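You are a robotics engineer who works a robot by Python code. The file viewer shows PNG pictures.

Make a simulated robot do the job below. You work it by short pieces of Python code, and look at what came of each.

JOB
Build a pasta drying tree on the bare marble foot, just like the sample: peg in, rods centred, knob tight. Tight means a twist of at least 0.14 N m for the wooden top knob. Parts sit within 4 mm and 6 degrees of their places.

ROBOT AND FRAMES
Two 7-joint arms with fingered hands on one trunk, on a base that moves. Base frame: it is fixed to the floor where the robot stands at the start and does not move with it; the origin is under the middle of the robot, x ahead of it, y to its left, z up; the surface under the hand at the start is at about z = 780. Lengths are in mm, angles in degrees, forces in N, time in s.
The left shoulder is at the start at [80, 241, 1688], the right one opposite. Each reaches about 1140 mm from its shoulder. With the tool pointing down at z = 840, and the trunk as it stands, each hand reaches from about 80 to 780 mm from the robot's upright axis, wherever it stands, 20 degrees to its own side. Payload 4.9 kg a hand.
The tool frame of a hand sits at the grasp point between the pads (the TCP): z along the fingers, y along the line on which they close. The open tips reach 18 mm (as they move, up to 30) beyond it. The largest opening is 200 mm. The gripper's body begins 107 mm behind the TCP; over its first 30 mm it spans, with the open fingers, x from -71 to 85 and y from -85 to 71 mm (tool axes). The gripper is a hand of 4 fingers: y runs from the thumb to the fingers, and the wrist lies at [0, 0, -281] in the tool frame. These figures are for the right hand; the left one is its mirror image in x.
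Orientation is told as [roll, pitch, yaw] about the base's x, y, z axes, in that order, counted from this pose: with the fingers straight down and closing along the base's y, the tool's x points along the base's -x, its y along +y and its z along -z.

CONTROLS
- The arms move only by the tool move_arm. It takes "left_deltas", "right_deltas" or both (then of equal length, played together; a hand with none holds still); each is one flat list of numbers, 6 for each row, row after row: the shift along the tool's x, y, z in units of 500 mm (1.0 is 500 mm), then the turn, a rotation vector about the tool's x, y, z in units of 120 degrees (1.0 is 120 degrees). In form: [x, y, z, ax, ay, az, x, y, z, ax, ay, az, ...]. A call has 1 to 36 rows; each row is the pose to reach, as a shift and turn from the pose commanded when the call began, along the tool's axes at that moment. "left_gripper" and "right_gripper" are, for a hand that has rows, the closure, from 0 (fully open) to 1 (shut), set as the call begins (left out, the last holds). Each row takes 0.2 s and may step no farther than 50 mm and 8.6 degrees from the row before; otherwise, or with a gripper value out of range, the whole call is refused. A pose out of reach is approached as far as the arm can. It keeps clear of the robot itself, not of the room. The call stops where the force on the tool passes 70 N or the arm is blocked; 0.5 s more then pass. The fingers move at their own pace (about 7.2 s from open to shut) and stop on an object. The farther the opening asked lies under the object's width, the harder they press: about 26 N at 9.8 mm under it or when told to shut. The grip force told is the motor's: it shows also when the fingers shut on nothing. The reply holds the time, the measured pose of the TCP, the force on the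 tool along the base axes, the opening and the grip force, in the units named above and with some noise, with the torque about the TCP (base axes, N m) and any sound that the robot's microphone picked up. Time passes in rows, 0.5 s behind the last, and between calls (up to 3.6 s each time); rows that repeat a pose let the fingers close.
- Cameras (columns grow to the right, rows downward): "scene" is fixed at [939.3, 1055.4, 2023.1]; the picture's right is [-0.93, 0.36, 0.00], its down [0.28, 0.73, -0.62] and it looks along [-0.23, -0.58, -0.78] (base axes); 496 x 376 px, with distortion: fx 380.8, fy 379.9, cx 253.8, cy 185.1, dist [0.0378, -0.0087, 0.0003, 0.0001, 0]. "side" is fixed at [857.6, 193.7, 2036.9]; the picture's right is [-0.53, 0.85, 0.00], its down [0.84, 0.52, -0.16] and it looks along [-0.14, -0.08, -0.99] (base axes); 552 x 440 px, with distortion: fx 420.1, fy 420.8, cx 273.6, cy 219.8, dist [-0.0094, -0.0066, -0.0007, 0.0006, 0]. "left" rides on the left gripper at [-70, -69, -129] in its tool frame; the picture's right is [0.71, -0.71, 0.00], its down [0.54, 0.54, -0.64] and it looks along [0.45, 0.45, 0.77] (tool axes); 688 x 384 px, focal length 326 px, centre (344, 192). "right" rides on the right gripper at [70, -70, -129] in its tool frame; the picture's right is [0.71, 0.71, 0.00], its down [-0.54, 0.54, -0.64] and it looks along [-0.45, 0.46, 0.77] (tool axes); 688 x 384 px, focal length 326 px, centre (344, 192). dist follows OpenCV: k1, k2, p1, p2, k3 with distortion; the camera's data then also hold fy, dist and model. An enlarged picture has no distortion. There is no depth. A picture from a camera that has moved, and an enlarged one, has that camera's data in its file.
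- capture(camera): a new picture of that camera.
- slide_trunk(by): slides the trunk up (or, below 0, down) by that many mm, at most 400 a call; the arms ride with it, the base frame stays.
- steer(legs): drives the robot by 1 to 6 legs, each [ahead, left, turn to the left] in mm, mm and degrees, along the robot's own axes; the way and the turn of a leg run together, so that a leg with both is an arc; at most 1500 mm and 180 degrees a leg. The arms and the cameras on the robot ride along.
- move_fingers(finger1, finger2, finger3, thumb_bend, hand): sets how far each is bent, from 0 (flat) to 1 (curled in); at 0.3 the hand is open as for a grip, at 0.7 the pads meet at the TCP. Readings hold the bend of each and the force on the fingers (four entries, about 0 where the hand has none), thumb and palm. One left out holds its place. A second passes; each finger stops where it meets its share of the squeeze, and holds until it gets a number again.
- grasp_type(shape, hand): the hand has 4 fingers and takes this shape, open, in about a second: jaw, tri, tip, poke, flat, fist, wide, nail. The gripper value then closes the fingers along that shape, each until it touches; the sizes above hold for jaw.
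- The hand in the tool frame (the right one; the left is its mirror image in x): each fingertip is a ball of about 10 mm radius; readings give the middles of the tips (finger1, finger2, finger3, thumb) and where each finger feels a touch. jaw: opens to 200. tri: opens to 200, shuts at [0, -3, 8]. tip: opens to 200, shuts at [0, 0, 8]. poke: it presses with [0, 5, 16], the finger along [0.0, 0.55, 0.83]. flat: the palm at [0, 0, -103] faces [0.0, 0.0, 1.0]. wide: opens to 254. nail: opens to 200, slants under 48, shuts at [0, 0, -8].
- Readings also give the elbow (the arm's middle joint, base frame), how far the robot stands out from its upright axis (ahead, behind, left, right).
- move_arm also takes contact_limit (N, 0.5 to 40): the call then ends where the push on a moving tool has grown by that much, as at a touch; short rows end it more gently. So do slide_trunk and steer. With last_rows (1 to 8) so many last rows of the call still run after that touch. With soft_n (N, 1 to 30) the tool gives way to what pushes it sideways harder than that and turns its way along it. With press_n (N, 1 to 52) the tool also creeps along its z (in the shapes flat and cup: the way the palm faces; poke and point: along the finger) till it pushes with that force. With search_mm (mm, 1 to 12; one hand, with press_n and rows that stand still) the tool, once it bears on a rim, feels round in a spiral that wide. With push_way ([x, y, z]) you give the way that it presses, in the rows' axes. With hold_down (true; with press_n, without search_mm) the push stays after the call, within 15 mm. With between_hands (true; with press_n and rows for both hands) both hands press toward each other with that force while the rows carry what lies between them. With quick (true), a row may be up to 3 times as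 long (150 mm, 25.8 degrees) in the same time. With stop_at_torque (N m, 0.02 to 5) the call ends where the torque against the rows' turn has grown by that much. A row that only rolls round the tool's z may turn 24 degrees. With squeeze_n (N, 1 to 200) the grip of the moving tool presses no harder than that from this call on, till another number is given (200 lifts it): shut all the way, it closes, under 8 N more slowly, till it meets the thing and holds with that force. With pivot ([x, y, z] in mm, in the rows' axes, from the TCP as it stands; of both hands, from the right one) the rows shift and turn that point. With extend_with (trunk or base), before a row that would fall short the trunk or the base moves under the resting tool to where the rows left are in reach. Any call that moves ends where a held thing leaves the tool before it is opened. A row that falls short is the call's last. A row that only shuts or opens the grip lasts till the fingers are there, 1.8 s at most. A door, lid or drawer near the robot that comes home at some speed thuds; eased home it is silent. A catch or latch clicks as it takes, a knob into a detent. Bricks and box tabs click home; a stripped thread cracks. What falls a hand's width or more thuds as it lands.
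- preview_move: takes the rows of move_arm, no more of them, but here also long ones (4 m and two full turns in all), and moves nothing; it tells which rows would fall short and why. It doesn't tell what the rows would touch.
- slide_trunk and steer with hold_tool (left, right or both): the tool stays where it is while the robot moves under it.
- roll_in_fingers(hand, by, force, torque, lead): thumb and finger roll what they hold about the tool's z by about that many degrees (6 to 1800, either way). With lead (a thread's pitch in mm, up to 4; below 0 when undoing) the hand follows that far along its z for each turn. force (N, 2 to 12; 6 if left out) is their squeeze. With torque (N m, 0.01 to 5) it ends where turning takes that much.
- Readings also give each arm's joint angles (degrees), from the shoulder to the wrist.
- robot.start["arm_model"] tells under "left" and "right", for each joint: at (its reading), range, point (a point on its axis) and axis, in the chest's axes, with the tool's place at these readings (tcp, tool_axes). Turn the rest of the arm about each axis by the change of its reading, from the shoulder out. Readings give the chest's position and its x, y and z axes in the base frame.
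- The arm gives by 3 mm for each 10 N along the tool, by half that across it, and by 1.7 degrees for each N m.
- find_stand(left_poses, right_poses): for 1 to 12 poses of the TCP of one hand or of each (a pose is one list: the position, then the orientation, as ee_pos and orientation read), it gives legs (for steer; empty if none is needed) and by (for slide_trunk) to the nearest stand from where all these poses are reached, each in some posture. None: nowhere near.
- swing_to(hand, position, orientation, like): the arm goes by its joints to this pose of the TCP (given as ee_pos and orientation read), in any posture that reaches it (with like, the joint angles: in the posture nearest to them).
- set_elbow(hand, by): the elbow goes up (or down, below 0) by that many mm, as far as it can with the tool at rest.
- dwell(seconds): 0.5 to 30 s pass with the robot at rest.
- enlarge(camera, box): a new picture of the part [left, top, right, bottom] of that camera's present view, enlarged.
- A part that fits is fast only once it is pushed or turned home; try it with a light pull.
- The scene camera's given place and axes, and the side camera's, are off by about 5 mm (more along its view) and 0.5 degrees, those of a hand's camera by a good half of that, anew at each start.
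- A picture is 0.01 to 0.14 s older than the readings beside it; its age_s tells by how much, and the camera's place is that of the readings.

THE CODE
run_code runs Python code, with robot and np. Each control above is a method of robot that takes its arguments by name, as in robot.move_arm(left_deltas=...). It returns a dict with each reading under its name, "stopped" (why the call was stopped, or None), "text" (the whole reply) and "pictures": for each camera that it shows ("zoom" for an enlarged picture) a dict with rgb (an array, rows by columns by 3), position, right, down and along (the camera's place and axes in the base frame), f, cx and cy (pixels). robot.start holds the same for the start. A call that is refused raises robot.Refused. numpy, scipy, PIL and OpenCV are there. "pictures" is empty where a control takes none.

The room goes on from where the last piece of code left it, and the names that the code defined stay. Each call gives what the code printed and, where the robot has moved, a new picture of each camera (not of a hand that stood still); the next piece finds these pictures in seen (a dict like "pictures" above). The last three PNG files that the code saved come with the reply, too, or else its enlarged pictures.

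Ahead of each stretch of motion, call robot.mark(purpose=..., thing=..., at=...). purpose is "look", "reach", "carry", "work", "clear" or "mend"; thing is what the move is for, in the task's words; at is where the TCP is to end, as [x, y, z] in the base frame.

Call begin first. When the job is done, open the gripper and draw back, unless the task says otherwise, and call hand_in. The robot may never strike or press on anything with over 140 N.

Request:
begin()

```text
The code runs in /workdir/runs/start0.
time_s: 0.0
left_ee_pos: [532.3, 405.9, 1106.2]
left_orientation: [0.0, 0.0, 0.0]
left_ft_force: [0.0, -0.8, -0.5]
left_ft_torque: [-0.02, -0.01, -0.02]
left_grip_width: 200.1
left_gripper_force: 0.0
left_shape: jaw
left_bend: [0.3, 0.3, 0.3, 0.3]
left_finger forces: [0.0, 0.0, 0.0, 0.0, 0.0, 0.1]
left_fingertips: [[-110.3, -0.4, 8.7], [0.2, 109.4, 7.1], [110.0, -0.1, 8.5], [-0.6, -110.1, 8.2]]
left_joint angles: [15.3, 5.7, 5.3, 109.9, -0.5, -115.3, 69.2]
left_elbow: [159.8, 265.0, 1247.2]
right_ee_pos: [663.6, -542.1, 1083.4]
right_orientation: [0.0, 0.1, 0.0]
right_ft_force: [-0.3, 0.0, 0.6]
right_ft_torque: [0.02, 0.01, 0.03]
right_grip_width: 200.0
right_gripper_force: 0.1
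right_shape: jaw
right_bend: [0.3, 0.3, 0.3, 0.3]
right_finger forces: [0.0, 0.1, 0.1, 0.0, 0.0, 0.1]
right_fingertips: [[109.0, 0.8, 8.3], [-0.4, 108.8, 7.8], [-108.6, 0.4, 7.7], [-0.3, -111.2, 8.1]]
right_joint angles: [30.3, 27.1, -4.3, 76.7, 2.1, -103.6, -116.0]
right_elbow: [288.2, -360.0, 1310.3]
trunk travel left (down, up): [-706.0, 134.0]
robot x, y, heading: [-0.4, 1.4, 0.0]
stands out: [783.0, 300.0, 526.0, 662.0]
chest position: [6.8, -1.1, 1688.6]
chest axes: [[1.0, 0.0, -0.0037], [0.0, 1.0, 0.0006], [0.0037, -0.0006, 1.0]]
at 0 s; pictures: scene, right, left, side
```

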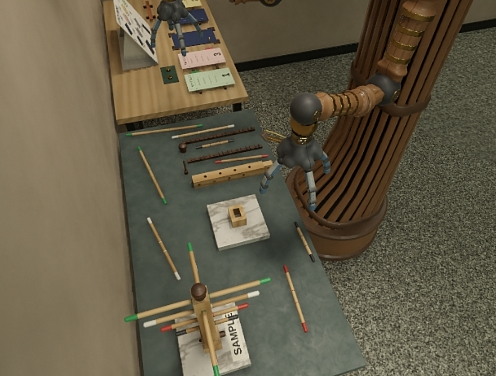

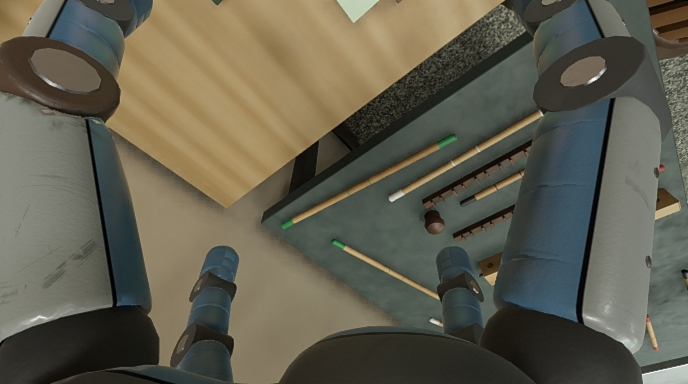

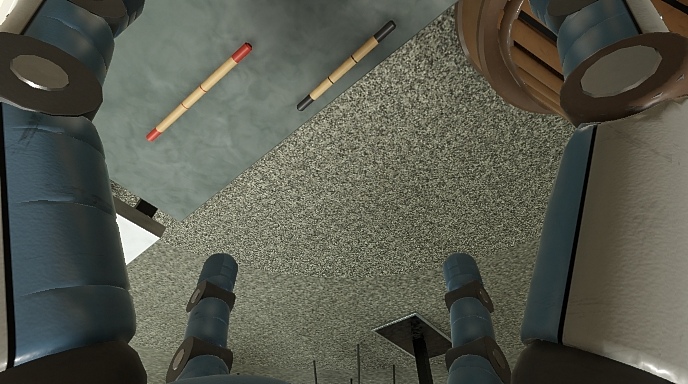

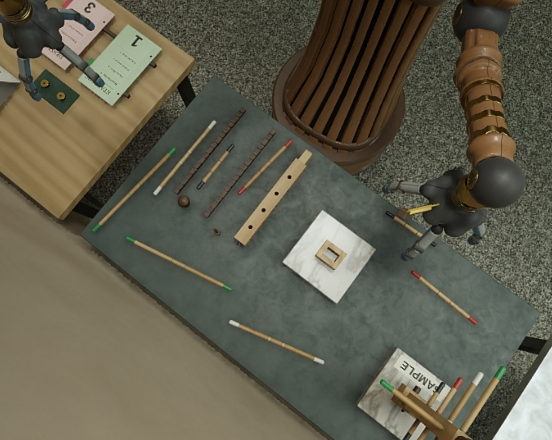

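```python
from PIL import Image
import cv2
def save(p,name): Image.fromarray(np.asarray(p['rgb']).astype('uint8')).save(name)
print(robot.start.keys())
for k,v in robot.start['pictures'].items():
    print(k,{a:b for a,b in v.items() if a!='rgb'})
Z={}
def zoom(cam,box,name):
    r=robot.enlarge(camera=cam,box=box)
    p=r['pictures']['zoom']; Z[name]=p; save(p,name+'.png')
    print(name,p['rgb'].shape,{a:b for a,b in p.items() if a!='rgb'})
    return p
zoom('scene',[115,230,285,376],'s_sample')
zoom('side',[345,330,525,440],'d_sample')
zoom('side',[140,95,320,255],'d_parts')
print(robot.start['arm_model'])
```

```text
dict_keys(['stopped', 'text', 'time_s', 'left_ee_pos', 'left_orientation', 'left_ft_force', 'left_ft_torque', 'left_grip_width', 'left_gripper_force', 'left_shape', 'left_bend', 'left_finger forces', 'left_fingertips', 'left_joint angles', 'left_elbow', 'right_ee_pos', 'right_orientation', 'right_ft_force', 'right_ft_torque', 'right_grip_width', 'right_gripper_force', 'right_shape', 'right_bend', 'right_finger forces', 'right_fingertips', 'right_joint angles', 'right_elbow', 'trunk travel left (down, up)', 'robot x, y, heading', 'stands out', 'chest position', 'chest axes', 'pictures', 'arm_model'])
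scene {'position': array([ 939.3, 1055.4, 2023.1]), 'right': array([-0.9316,  0.3635,  0.    ]), 'down': array([ 0.2843,  0.7286, -0.6231]), 'along': array([-0.2265, -0.5805, -0.7821]), 'f': 380.8, 'cx': 253.8, 'cy': 185.1, 'fy': 379.9, 'dist': array([ 0.0378, -0.0087,  0.0003,  0.0001,  0.    ]), 'model': 'radial', 'age_s': 0.072}
right {'position': array([ 592.8, -611.4, 1212.6]), 'right': array([-7.065e-01,  7.077e-01, -3.000e-04]), 'down': array([0.5418, 0.5412, 0.6431]), 'along': array([ 0.4553,  0.4542, -0.7658]), 'f': 326.5, 'cx': 344.0, 'cy': 192.0, 'age_s': 0.087}
left {'position': array([ 599.1,  336.5, 1234.6]), 'right': array([-0.7071, -0.7071, -0.001 ]), 'down': array([-0.5414,  0.5404,  0.6441]), 'along': array([-0.455 ,  0.456 , -0.7649]), 'f': 326.5, 'cx': 344.0, 'cy': 192.0, 'age_s': 0.074}
side {'position': array([ 857.6,  193.7, 2036.9]), 'right': array([-0.5275,  0.8496,  0.    ]), 'down': array([ 0.8386,  0.5206, -0.1606]), 'along': array([-0.1364, -0.0847, -0.987 ]), 'f': 420.1, 'cx': 273.6, 'cy': 219.8, 'fy': 420.8, 'dist': array([-0.0094, -0.0066, -0.0007,  0.0006,  0.    ]), 'model': 'radial', 'age_s': 0.072}
s_sample (375, 496, 3) {'position': array([ 939.3, 1055.4, 2023.1]), 'right': array([-0.9316,  0.3635,  0.    ]), 'down': array([ 0.2843,  0.7286, -0.6231]), 'along': array([-0.2265, -0.5805, -0.7821]), 'f': 986.6, 'cx': 386.4, 'cy': -116.1, 'age_s': 0.072}
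d_sample (443, 552, 3) {'position': array([ 857.6,  193.7, 2036.9]), 'right': array([-0.5275,  0.8496,  0.    ]), 'down': array([ 0.8386,  0.5206, -0.1606]), 'along': array([-0.1364, -0.0847, -0.987 ]), 'f': 1274.4, 'cx': -216.9, 'cy': -243.5, 'age_s': 0.072}
d_parts (443, 552, 3) {'position': array([ 857.6,  193.7, 2036.9]), 'right': array([-0.5275,  0.8496,  0.    ]), 'down': array([ 0.8386,  0.5206, -0.1606]), 'along': array([-0.1364, -0.0847, -0.987 ]), 'f': 1162.9, 'cx': 397.1, 'cy': 345.2, 'age_s': 0.072}
{'left': {'at': [15.34, 5.65, 5.28, 109.88, -0.52, -115.31, 69.18], 'range': [[-107.0, 107.0], [-66.0, 124.0], [-147.0, 147.0], [2.0, 147.0], [-164.0, 164.0], [-115.0, 115.0], [-172.0, 172.0]], 'point': [[73.4, 242.0, 110.6], [73.8, 241.9, 0.3], [87.0, 245.3, -133.2], [156.5, 267.8, -440.4], [284.6, 316.2, -420.4], [520.9, 406.5, -298.8], [521.4, 406.5, -368.8]], 'axis': [[-0.0037, 0.0006, 1.0], [0.2646, -0.9644, 0.0015], [-0.0987, -0.0255, 0.9948], [0.3518, -0.936, 0.0109], [-0.8419, -0.3215, -0.4335], [0.3555, -0.9347, 0.0028], [-0.0072, 0.0003, 1.0]], 'slides': [False, False, False, False, False, False, False], 'tcp': [523.0, 406.4, -579.5], 'tool_axes': [[-1.0, 0.0, -0.0072], [0.0, 1.0, -0.0003], [0.0072, -0.0003, -1.0]]}, 'right': {'at': [30.33, 27.09, -4.33, 76.67, 2.11, -103.55, -115.98], 'range': [[-107.0, 107.0], [-66.0, 124.0], [-147.0, 147.0], [2.0, 147.0], [-164.0, 164.0], [-115.0, 115.0], [-172.0, 172.0]], 'point': [[73.4, -239.9, 110.9], [73.8, -240.0, 0.6], [127.0, -270.9, -118.7], [284.3, -358.9, -377.9], [407.9, -420.8, -386.4], [652.8, -540.2, -319.0], [653.2, -540.3, -389.0]], 'axis': [[0.0037, -0.0006, -1.0], [-0.5049, -0.8632, -0.0014], [0.3964, -0.2305, -0.8887], [-0.4456, -0.8946, 0.0333], [0.8724, -0.4256, 0.2401], [-0.4379, -0.899, -0.0025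], [0.0065, -0.0004, -1.0]], 'slides': [False, False, False, False, False, False, False], 'tcp': [654.6, -540.4, -599.7], 'tool_axes': [[-1.0, 0.0, -0.0065], [0.0, 1.0, -0.0004], [0.0065, -0.0004, -1.0]]}}
at 0 s; pictures: s_sample.png, d_sample.png, d_parts.png
```

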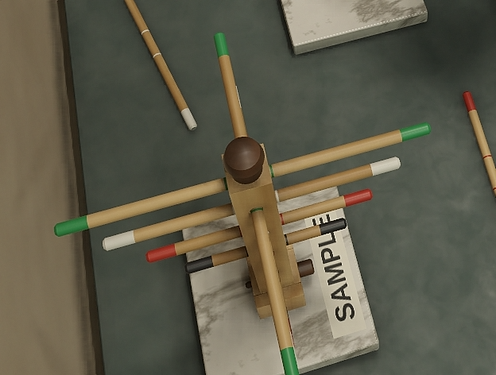

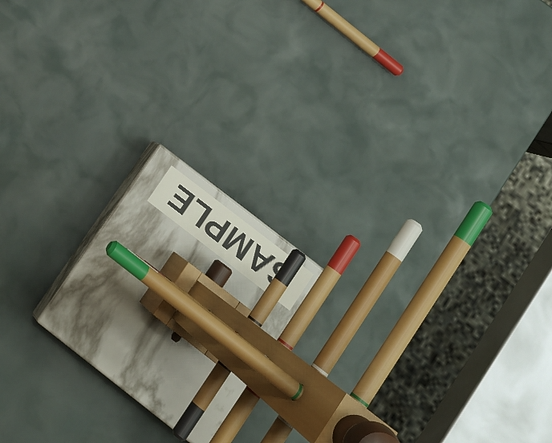

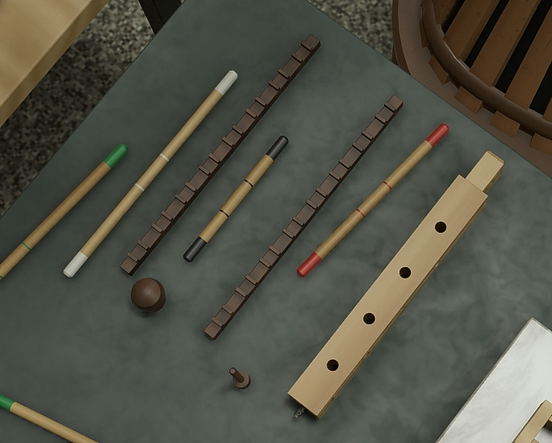

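```python
zoom('scene',[165,275,255,365],'s_sample2')
zoom('side',[370,360,470,440],'d_sample2')
zoom('scene',[170,120,285,200],'s_parts')
```

```text
s_sample2 (375, 496, 3) {'position': array([ 939.3, 1055.4, 2023.1]), 'right': array([-0.9316,  0.3635,  0.    ]), 'down': array([ 0.2843,  0.7286, -0.6231]), 'along': array([-0.2265, -0.5805, -0.7821]), 'f': 1603.6, 'cx': 431.6, 'cy': -378.0, 'age_s': 0.072}
d_sample2 (443, 552, 3) {'position': array([ 857.6,  193.7, 2036.9]), 'right': array([-0.5275,  0.8496,  0.    ]), 'down': array([ 0.8386,  0.5206, -0.1606]), 'along': array([-0.1364, -0.0847, -0.987 ]), 'f': 2292.9, 'cx': -526.7, 'cy': -765.5, 'age_s': 0.072}
s_parts (375, 496, 3) {'position': array([ 939.3, 1055.4, 2023.1]), 'right': array([-0.9316,  0.3635,  0.    ]), 'down': array([ 0.2843,  0.7286, -0.6231]), 'along': array([-0.2265, -0.5805, -0.7821]), 'f': 1644.7, 'cx': 361.2, 'cy': 296.1, 'age_s': 0.072}
at 0 s; pictures: s_sample2.png, d_sample2.png, s_parts.png
```

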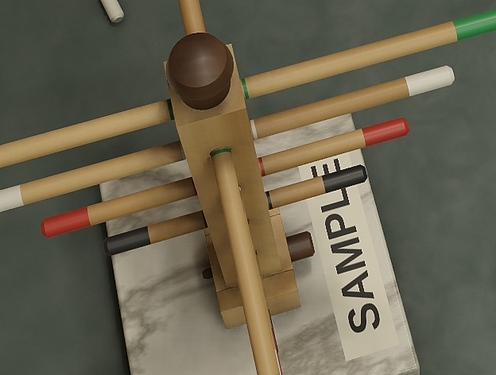

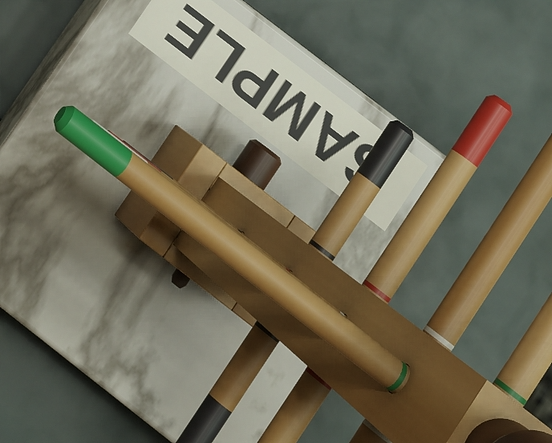

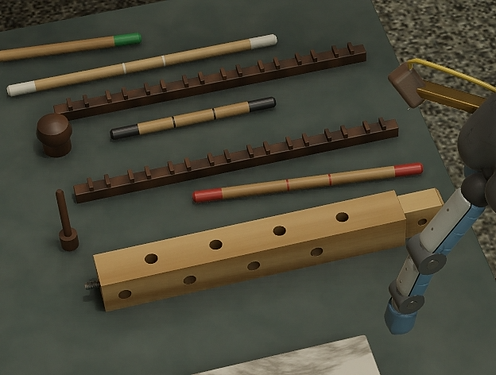

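```python
zoom('scene',[200,188,280,253],'s_foot')
zoom('side',[278,205,382,305],'d_foot')
zoom('side',[205,140,325,255],'d_post')
```

```text
s_foot (375, 496, 3) {'position': array([ 939.3, 1055.4, 2023.1]), 'right': array([-0.9316,  0.3635,  0.    ]), 'down': array([ 0.2843,  0.7286, -0.6231]), 'along': array([-0.2265, -0.5805, -0.7821]), 'f': 2196.2, 'cx': 327.3, 'cy': -17.0, 'age_s': 0.072}
d_foot (443, 552, 3) {'position': array([ 857.6,  193.7, 2036.9]), 'right': array([-0.5275,  0.8496,  0.    ]), 'down': array([ 0.8386,  0.5206, -0.1606]), 'along': array([-0.1364, -0.0847, -0.987 ]), 'f': 1862.1, 'cx': 25.7, 'cy': 65.3, 'age_s': 0.072}
d_post (443, 552, 3) {'position': array([ 857.6,  193.7, 2036.9]), 'right': array([-0.5275,  0.8496,  0.    ]), 'down': array([ 0.8386,  0.5206, -0.1606]), 'along': array([-0.1364, -0.0847, -0.987 ]), 'f': 1620.2, 'cx': 309.3, 'cy': 307.2, 'age_s': 0.072}
at 0 s; pictures: s_foot.png, d_foot.png, d_post.png
```

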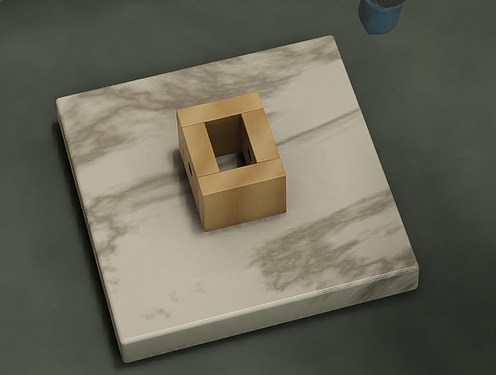

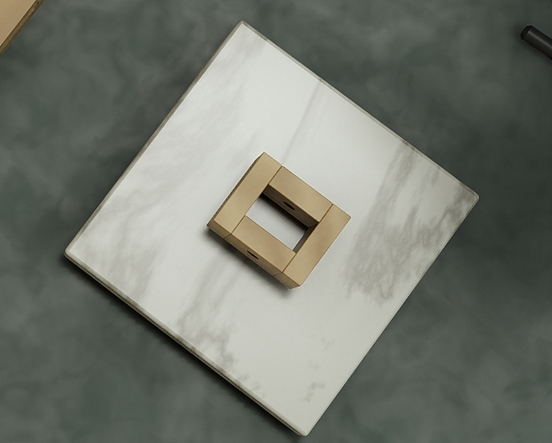

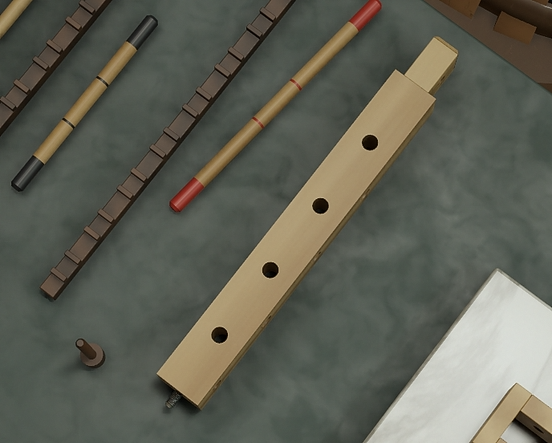

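```python
from scipy.spatial.transform import Rotation as Rot
from scipy.optimize import least_squares
np.set_printoptions(precision=1,suppress=True,linewidth=160)
def axes(p):
    A=np.array([p['right'],p['down'],p['along']],float).T
    u,s,vt=np.linalg.svd(A); return u@vt
def ray(p,u,v):
    x=(u-p['cx'])/p['f']; y=(v-p['cy'])/p.get('fy',p['f'])
    if 'dist' in p:
        K=np.array([[p['f'],0,p['cx']],[0,p['fy'],p['cy']],[0,0,1]])
        x,y=cv2.undistortPoints(np.array([[[u,v]]],float),K,np.array(p['dist']))[0,0]
    d=axes(p)@np.array([x,y,1.]); return np.array(p['position'],float),d/np.linalg.norm(d)
def onz(p,u,v,z):
    o,d=ray(p,u,v); return o+d*(z-o[2])/d[2]
def proj(p,P):
    q=(np.asarray(P,float)-p['position'])@axes(p)
    return np.stack([p['cx']+p['f']*q[...,0]/q[...,2],p['cy']+p.get('fy',p['f'])*q[...,1]/q[...,2]],-1)
def tri(*obs):
    A=np.zeros((3,3));b=np.zeros(3);rs=[]
    for p,u,v in obs:
        o,d=ray(p,u,v);M=np.eye(3)-np.outer(d,d);A+=M;b+=M@o;rs.append((o,M))
    P=np.linalg.solve(A,b);return P,np.array([np.linalg.norm(M@(P-o)) for o,M in rs])
for n,a,b in [('foot1',(57,98),(65,252)),('foot2',(333,35),(244,21)),('foot3',(419,266),(479,196)),('foot4',(120,343),(305,435)),
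  ('sock1',(177,109),(212,222)),('sock2',(259,91),(264,152)),('sock3',(286,175),(351,217)),('sock4',(201,195),(299,286))]:
    print(n,*tri((Z['s_foot'],*a),(Z['d_foot'],*b)))
for n,a,b in [('h1',(342,217),(370,143)),('h2',(279,230.5),(320.5,206)),('h3',(215.5,244.5),(270.5,270)),('h4',(151,258.5),(219.5,335)),('pegtop',(60,191),(80,342)),
   ('c1',(93,255),(157,374)),('c2',(101,286),(197,405)),('c3',(394,191),(395,69)),('c4',(404,220),(435,99))]:
    print(n,*tri((Z['s_parts'],*a),(Z['d_post'],*b)))
zoom('right',[400,160,520,290],'r_knob')
zoom('scene',[255,115,335,215],'s_hand')
zoom('side',[375,150,505,270],'d_hand')
```

```text
foot1 [786.6 175.2 801.2] [7.2 7.2]
foot2 [592.2 196.2 806.3] [7.6 7.6]
foot3 [609.6 388.9 804.2] [6.2 6.2]
foot4 [805.1 370.4 799.9] [7. 7.]
sock1 [722.7 245.6 847.9] [6.1 6.1]
sock2 [667.  250.8 847.3] [6.6 6.6]
sock3 [673.7 319.3 847.3] [6.7 6.7]
sock4 [729.1 313.4 846.3] [6.9 6.9]
h1 [563.   60.5 816.9] [8.3 8.3]
h2 [625.7  54.1 815.9] [8.5 8.5]
h3 [688.3  47.7 814.4] [8.5 8.5]
h4 [751.3  41.2 813.1] [8.4 8.4]
pegtop [813.8 -38.7 851.7] [8.6 8.6]
c1 [801.8  16.8 812.8] [8.6 8.6]
c2 [805.2  55.2 811. ] [8.2 8.2]
c3 [502.   45.9 815.7] [8.6 8.6]
c4 [506.9  85.  816. ] [9.1 9.1]
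r_knob (384, 688, 3) {'position': array([ 592.8, -611.4, 1212.6]), 'right': array([-0.7,  0.7, -0. ]), 'down': array([0.5, 0.5, 0.6]), 'along': array([ 0.5,  0.5, -0.8]), 'f': 964.4, 'cx': 1.4, 'cy': 94.5, 'age_s': 0.087}
s_hand (375, 496, 3) {'position': array([ 939.3, 1055.4, 2023.1]), 'right': array([-0.9,  0.4,  0. ]), 'down': array([ 0.3,  0.7, -0.6]), 'along': array([-0.2, -0.6, -0.8]), 'f': 1426.7, 'cx': 93.8, 'cy': 262.8, 'age_s': 0.072}
d_hand (443, 552, 3) {'position': array([ 857.6,  193.7, 2036.9]), 'right': array([-0.5,  0.8,  0. ]), 'down': array([ 0.8,  0.5, -0.2]), 'along': array([-0.1, -0.1, -1. ]), 'f': 1549.5, 'cx': -339.0, 'cy': 257.1, 'age_s': 0.072}
at 0 s; pictures: r_knob.png, s_hand.png, d_hand.png
```

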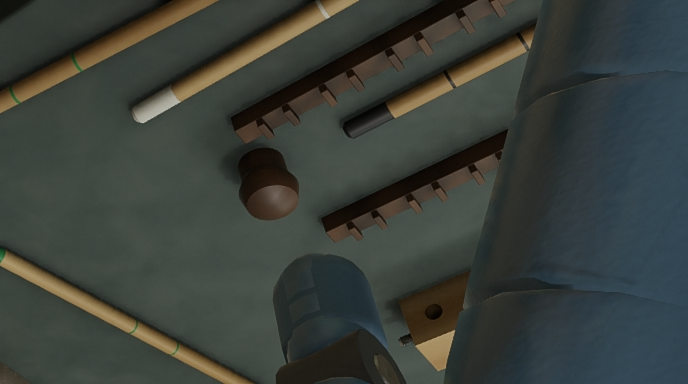

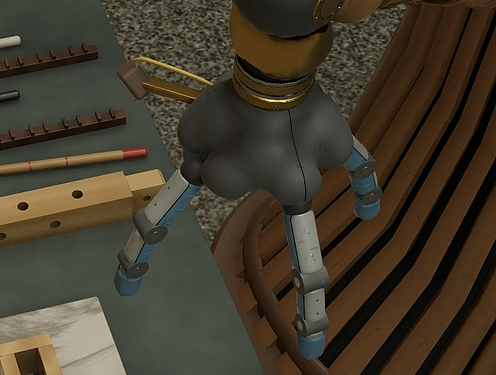

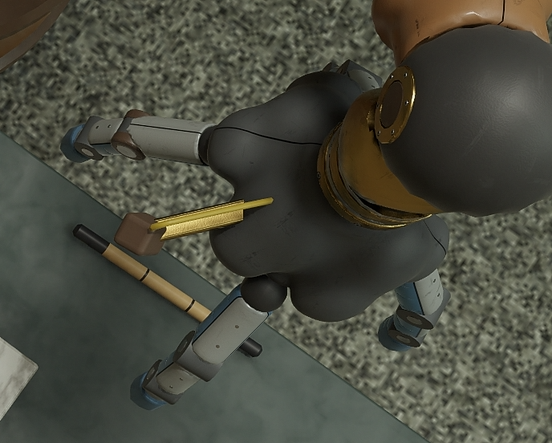

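```python
import time
SIZE={'scene':(496,376),'side':(552,440),'left':(688,384),'right':(688,384)}
def mosaic(cam,box,s=5):
    W,H=SIZE[cam]; b=robot.start['pictures'][cam]
    tw,th=W/s,H/s
    nx=max(1,int(np.ceil((box[2]-box[0]-tw*0.1)/(tw*0.88)))); ny=max(1,int(np.ceil((box[3]-box[1]-th*0.1)/(th*0.88))))
    f=b['f']*s; cx=(b['cx']-box[0])*s; cy=(b['cy']-box[1])*s
    w,h=int((box[2]-box[0])*s),int((box[3]-box[1])*s)
    acc=np.zeros((h,w,3),np.float32); wt=np.zeros((h,w),np.float32)
    xs=np.linspace(box[0],box[2]-tw,nx) if nx>1 else [(box[0]+box[2]-tw)/2]
    ys=np.linspace(box[1],box[3]-th,ny) if ny>1 else [(box[1]+box[3]-th)/2]
    ps=[]
    for x in xs:
        for y in ys:
            x_=min(max(x,0),W-tw); y_=min(max(y,0),H-th)
            p=robot.enlarge(camera=cam,box=[int(x_),int(y_),int(x_+tw),int(y_+th)])['pictures']['zoom']; ps.append(p)
            k=f/p['f']; M=np.array([[k,0,cx-k*p['cx']],[0,k,cy-k*p['cy']]])
            im=np.asarray(p['rgb'],np.float32); m=np.zeros(im.shape[:2],np.float32); m[2:-2,2:-2]=1
            acc+=cv2.warpAffine(im*m[...,None],M,(w,h)); wt+=cv2.warpAffine(m,M,(w,h))
    out={k:np.mean([p[k] for p in ps],0) for k in ['position','right','down','along']}
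    out.update(f=f,cx=cx,cy=cy,rgb=np.clip(acc/np.maximum(wt,1e-3)[...,None],0,255).astype('uint8'),cam=cam)
    return out
t=time.time()
M0={}
M0['scene']=mosaic('scene',[110,0,375,376])
M0['side']=mosaic('side',[0,0,552,440])
M0['right']=mosaic('right',[250,20,688,384],4)
M0['left']=mosaic('left',[90,0,480,260],4)
for k in M0: save(M0[k],'M0_'+k+'.png'); print(k,M0[k]['rgb'].shape,M0[k]['position'])
print(time.time()-t)
```

```text
scene (1880, 1325, 3) [ 939.3 1055.4 2023.1]
side (2200, 2760, 3) [ 857.6  193.7 2036.9]
right (1456, 1752, 3) [ 592.8 -611.4 1212.6]
left (1040, 1560, 3) [ 599.1  336.5 1234.6]
56.542070627212524
at 0 s; pictures: M0_scene.png, M0_right.png, M0_left.png
```

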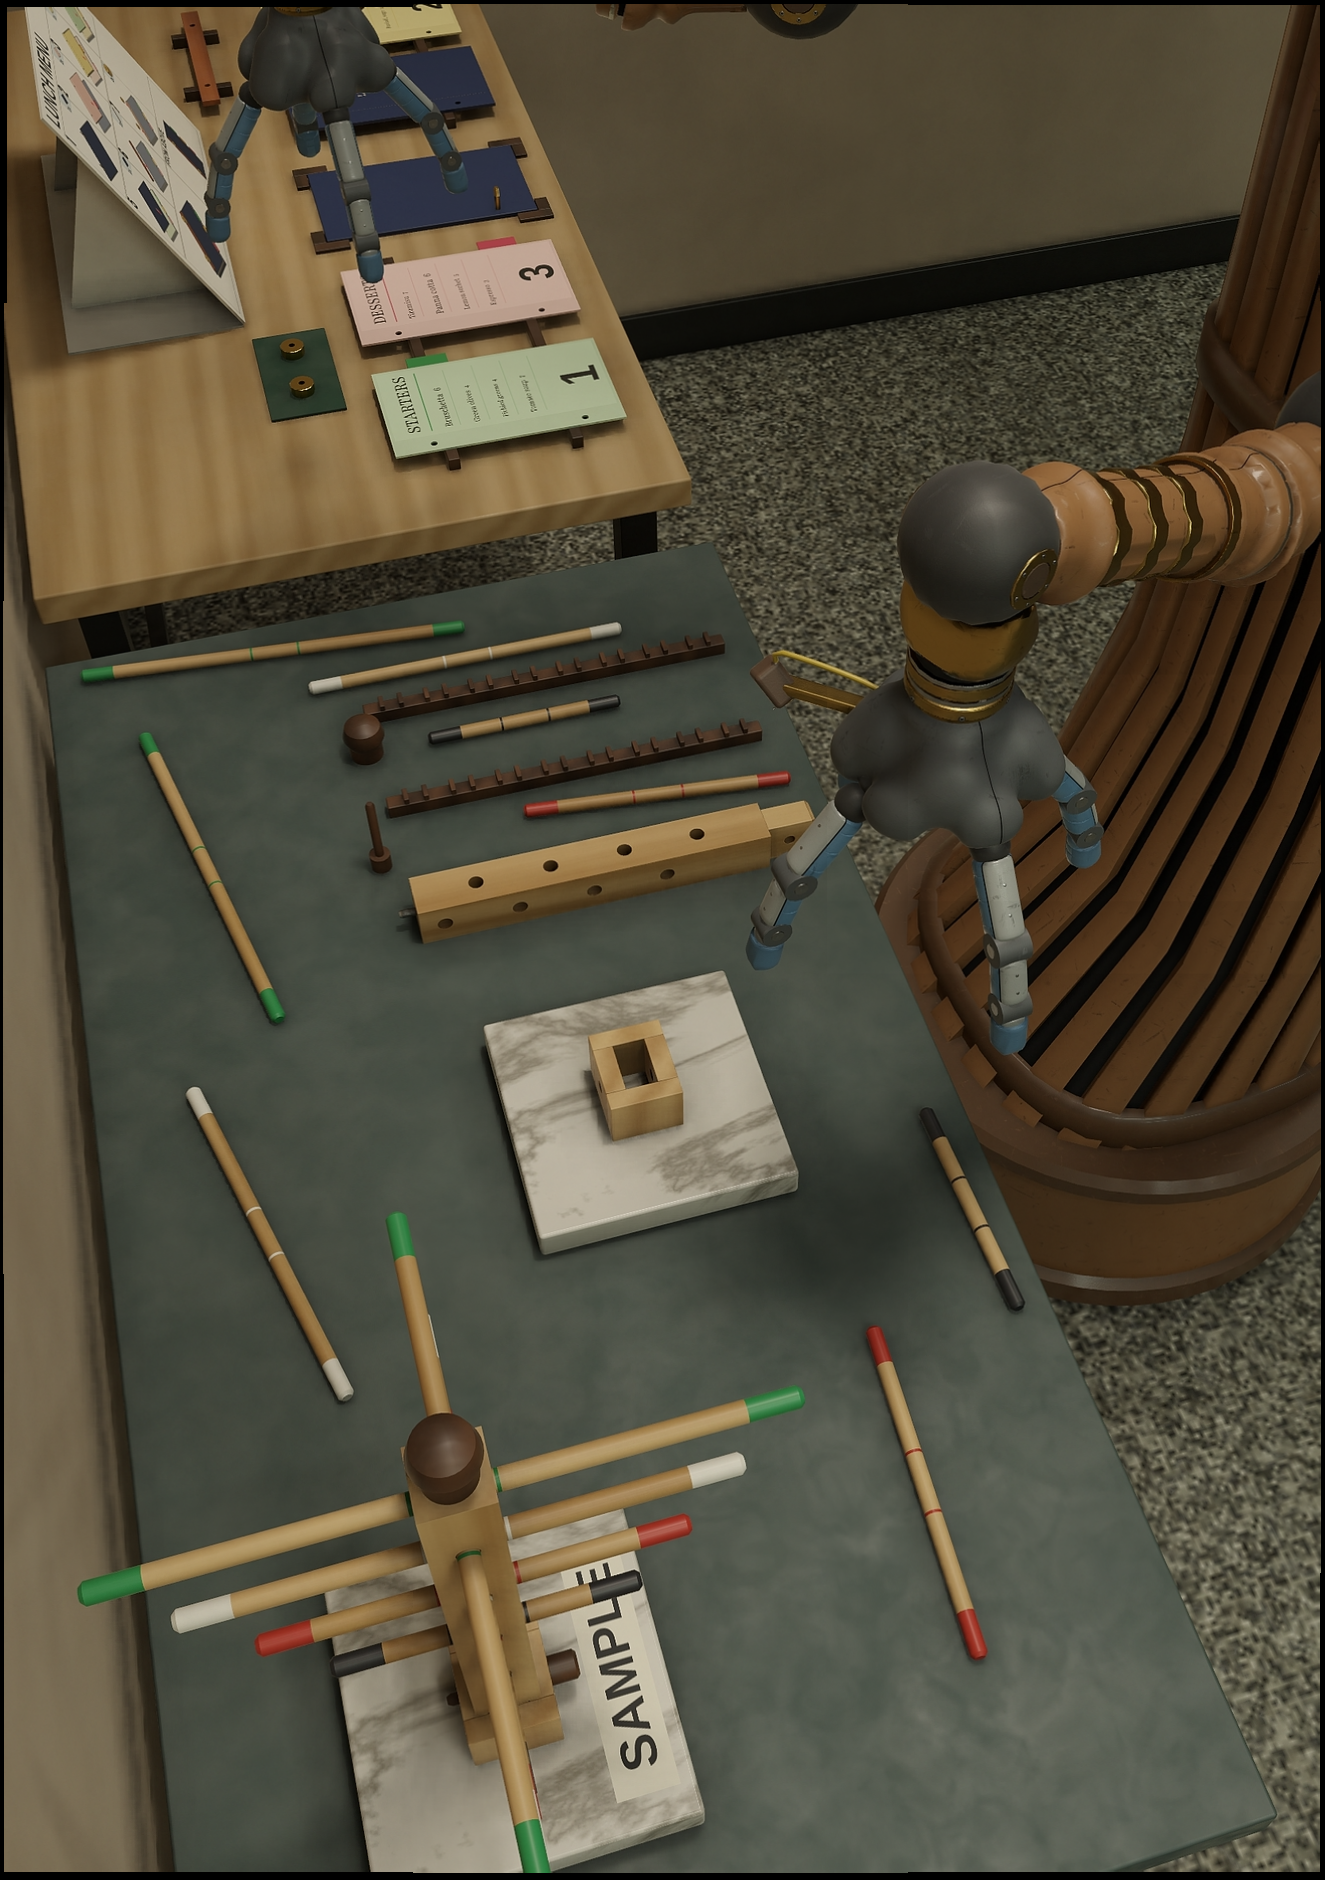

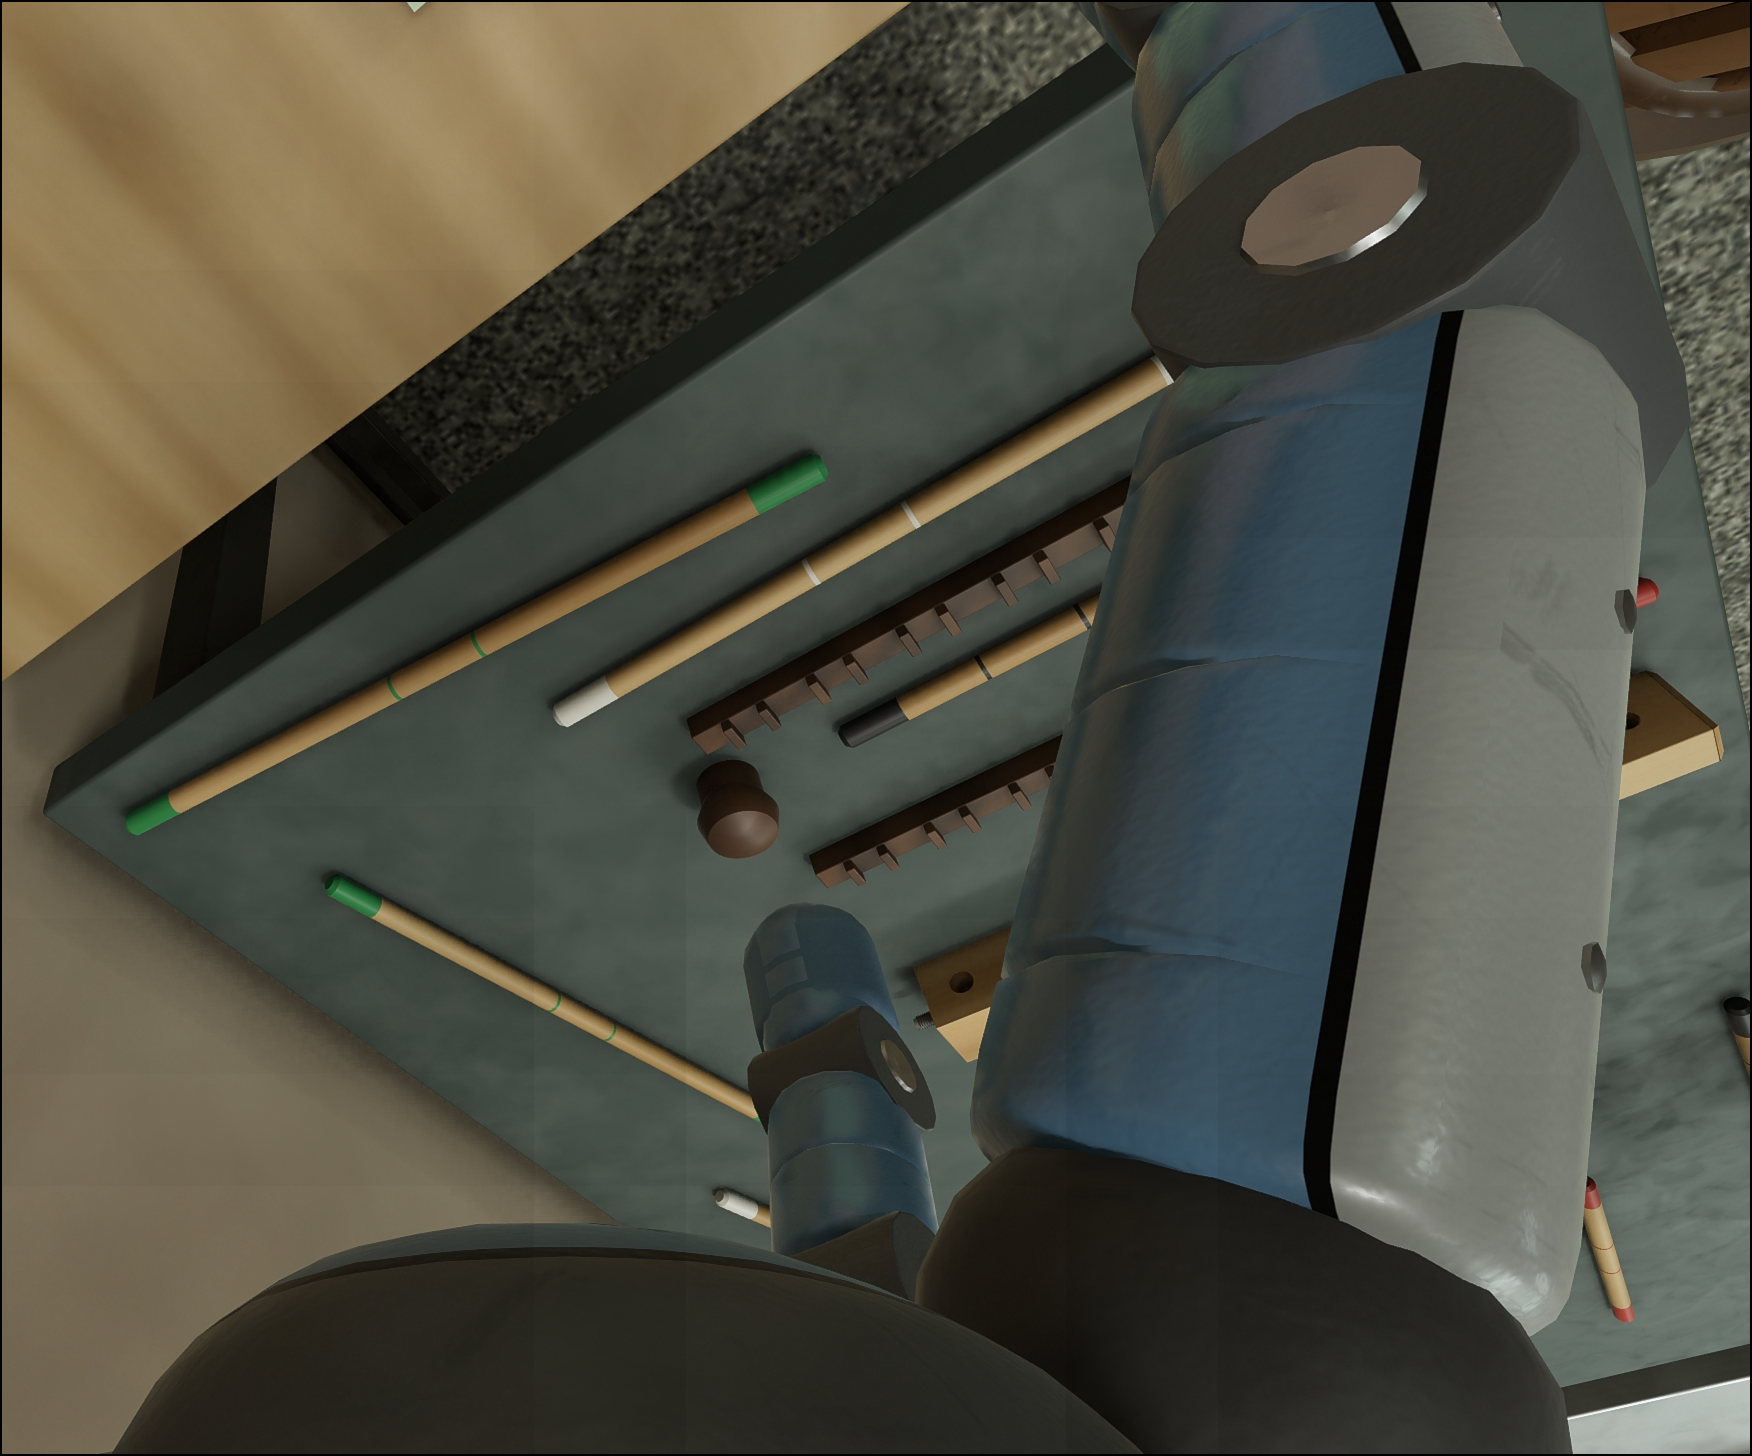

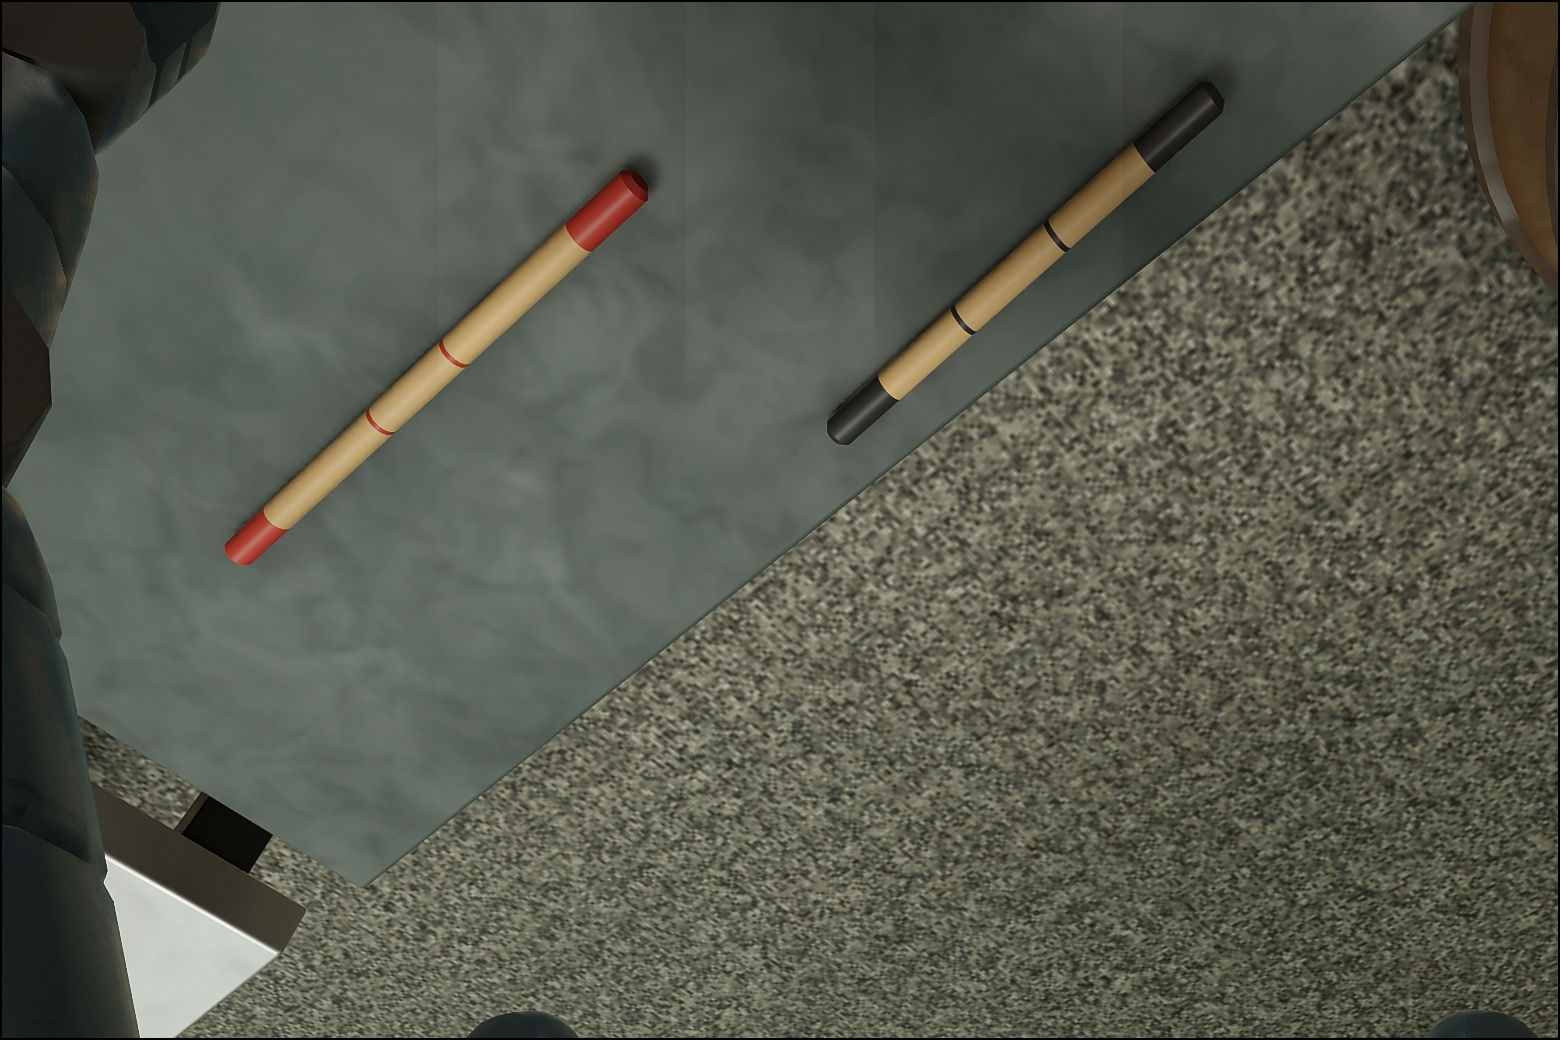

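```python
def crop(p,box,k=1,name=None):
    x0,y0,x1,y1=[int(round(v)) for v in box]
    M=np.array([[k,0,-k*x0],[0,k,-k*y0]],float)
    im=cv2.warpAffine(np.asarray(p['rgb']).astype('uint8'),M,(int((x1-x0)*k),int((y1-y0)*k)),flags=cv2.INTER_CUBIC)
    q=dict(p); q.update(rgb=im,f=p['f']*k,cx=(p['cx']-x0)*k,cy=(p['cy']-y0)*k)
    if name: Z[name]=q; save(q,name+'.png')
    return q
crop(M0['side'],[380,330,1700,1500],1,'sideA')
crop(M0['side'],[1100,830,2760,2200],1,'sideB')
```

```text
at 0 s; pictures: sideA.png, sideB.png
```

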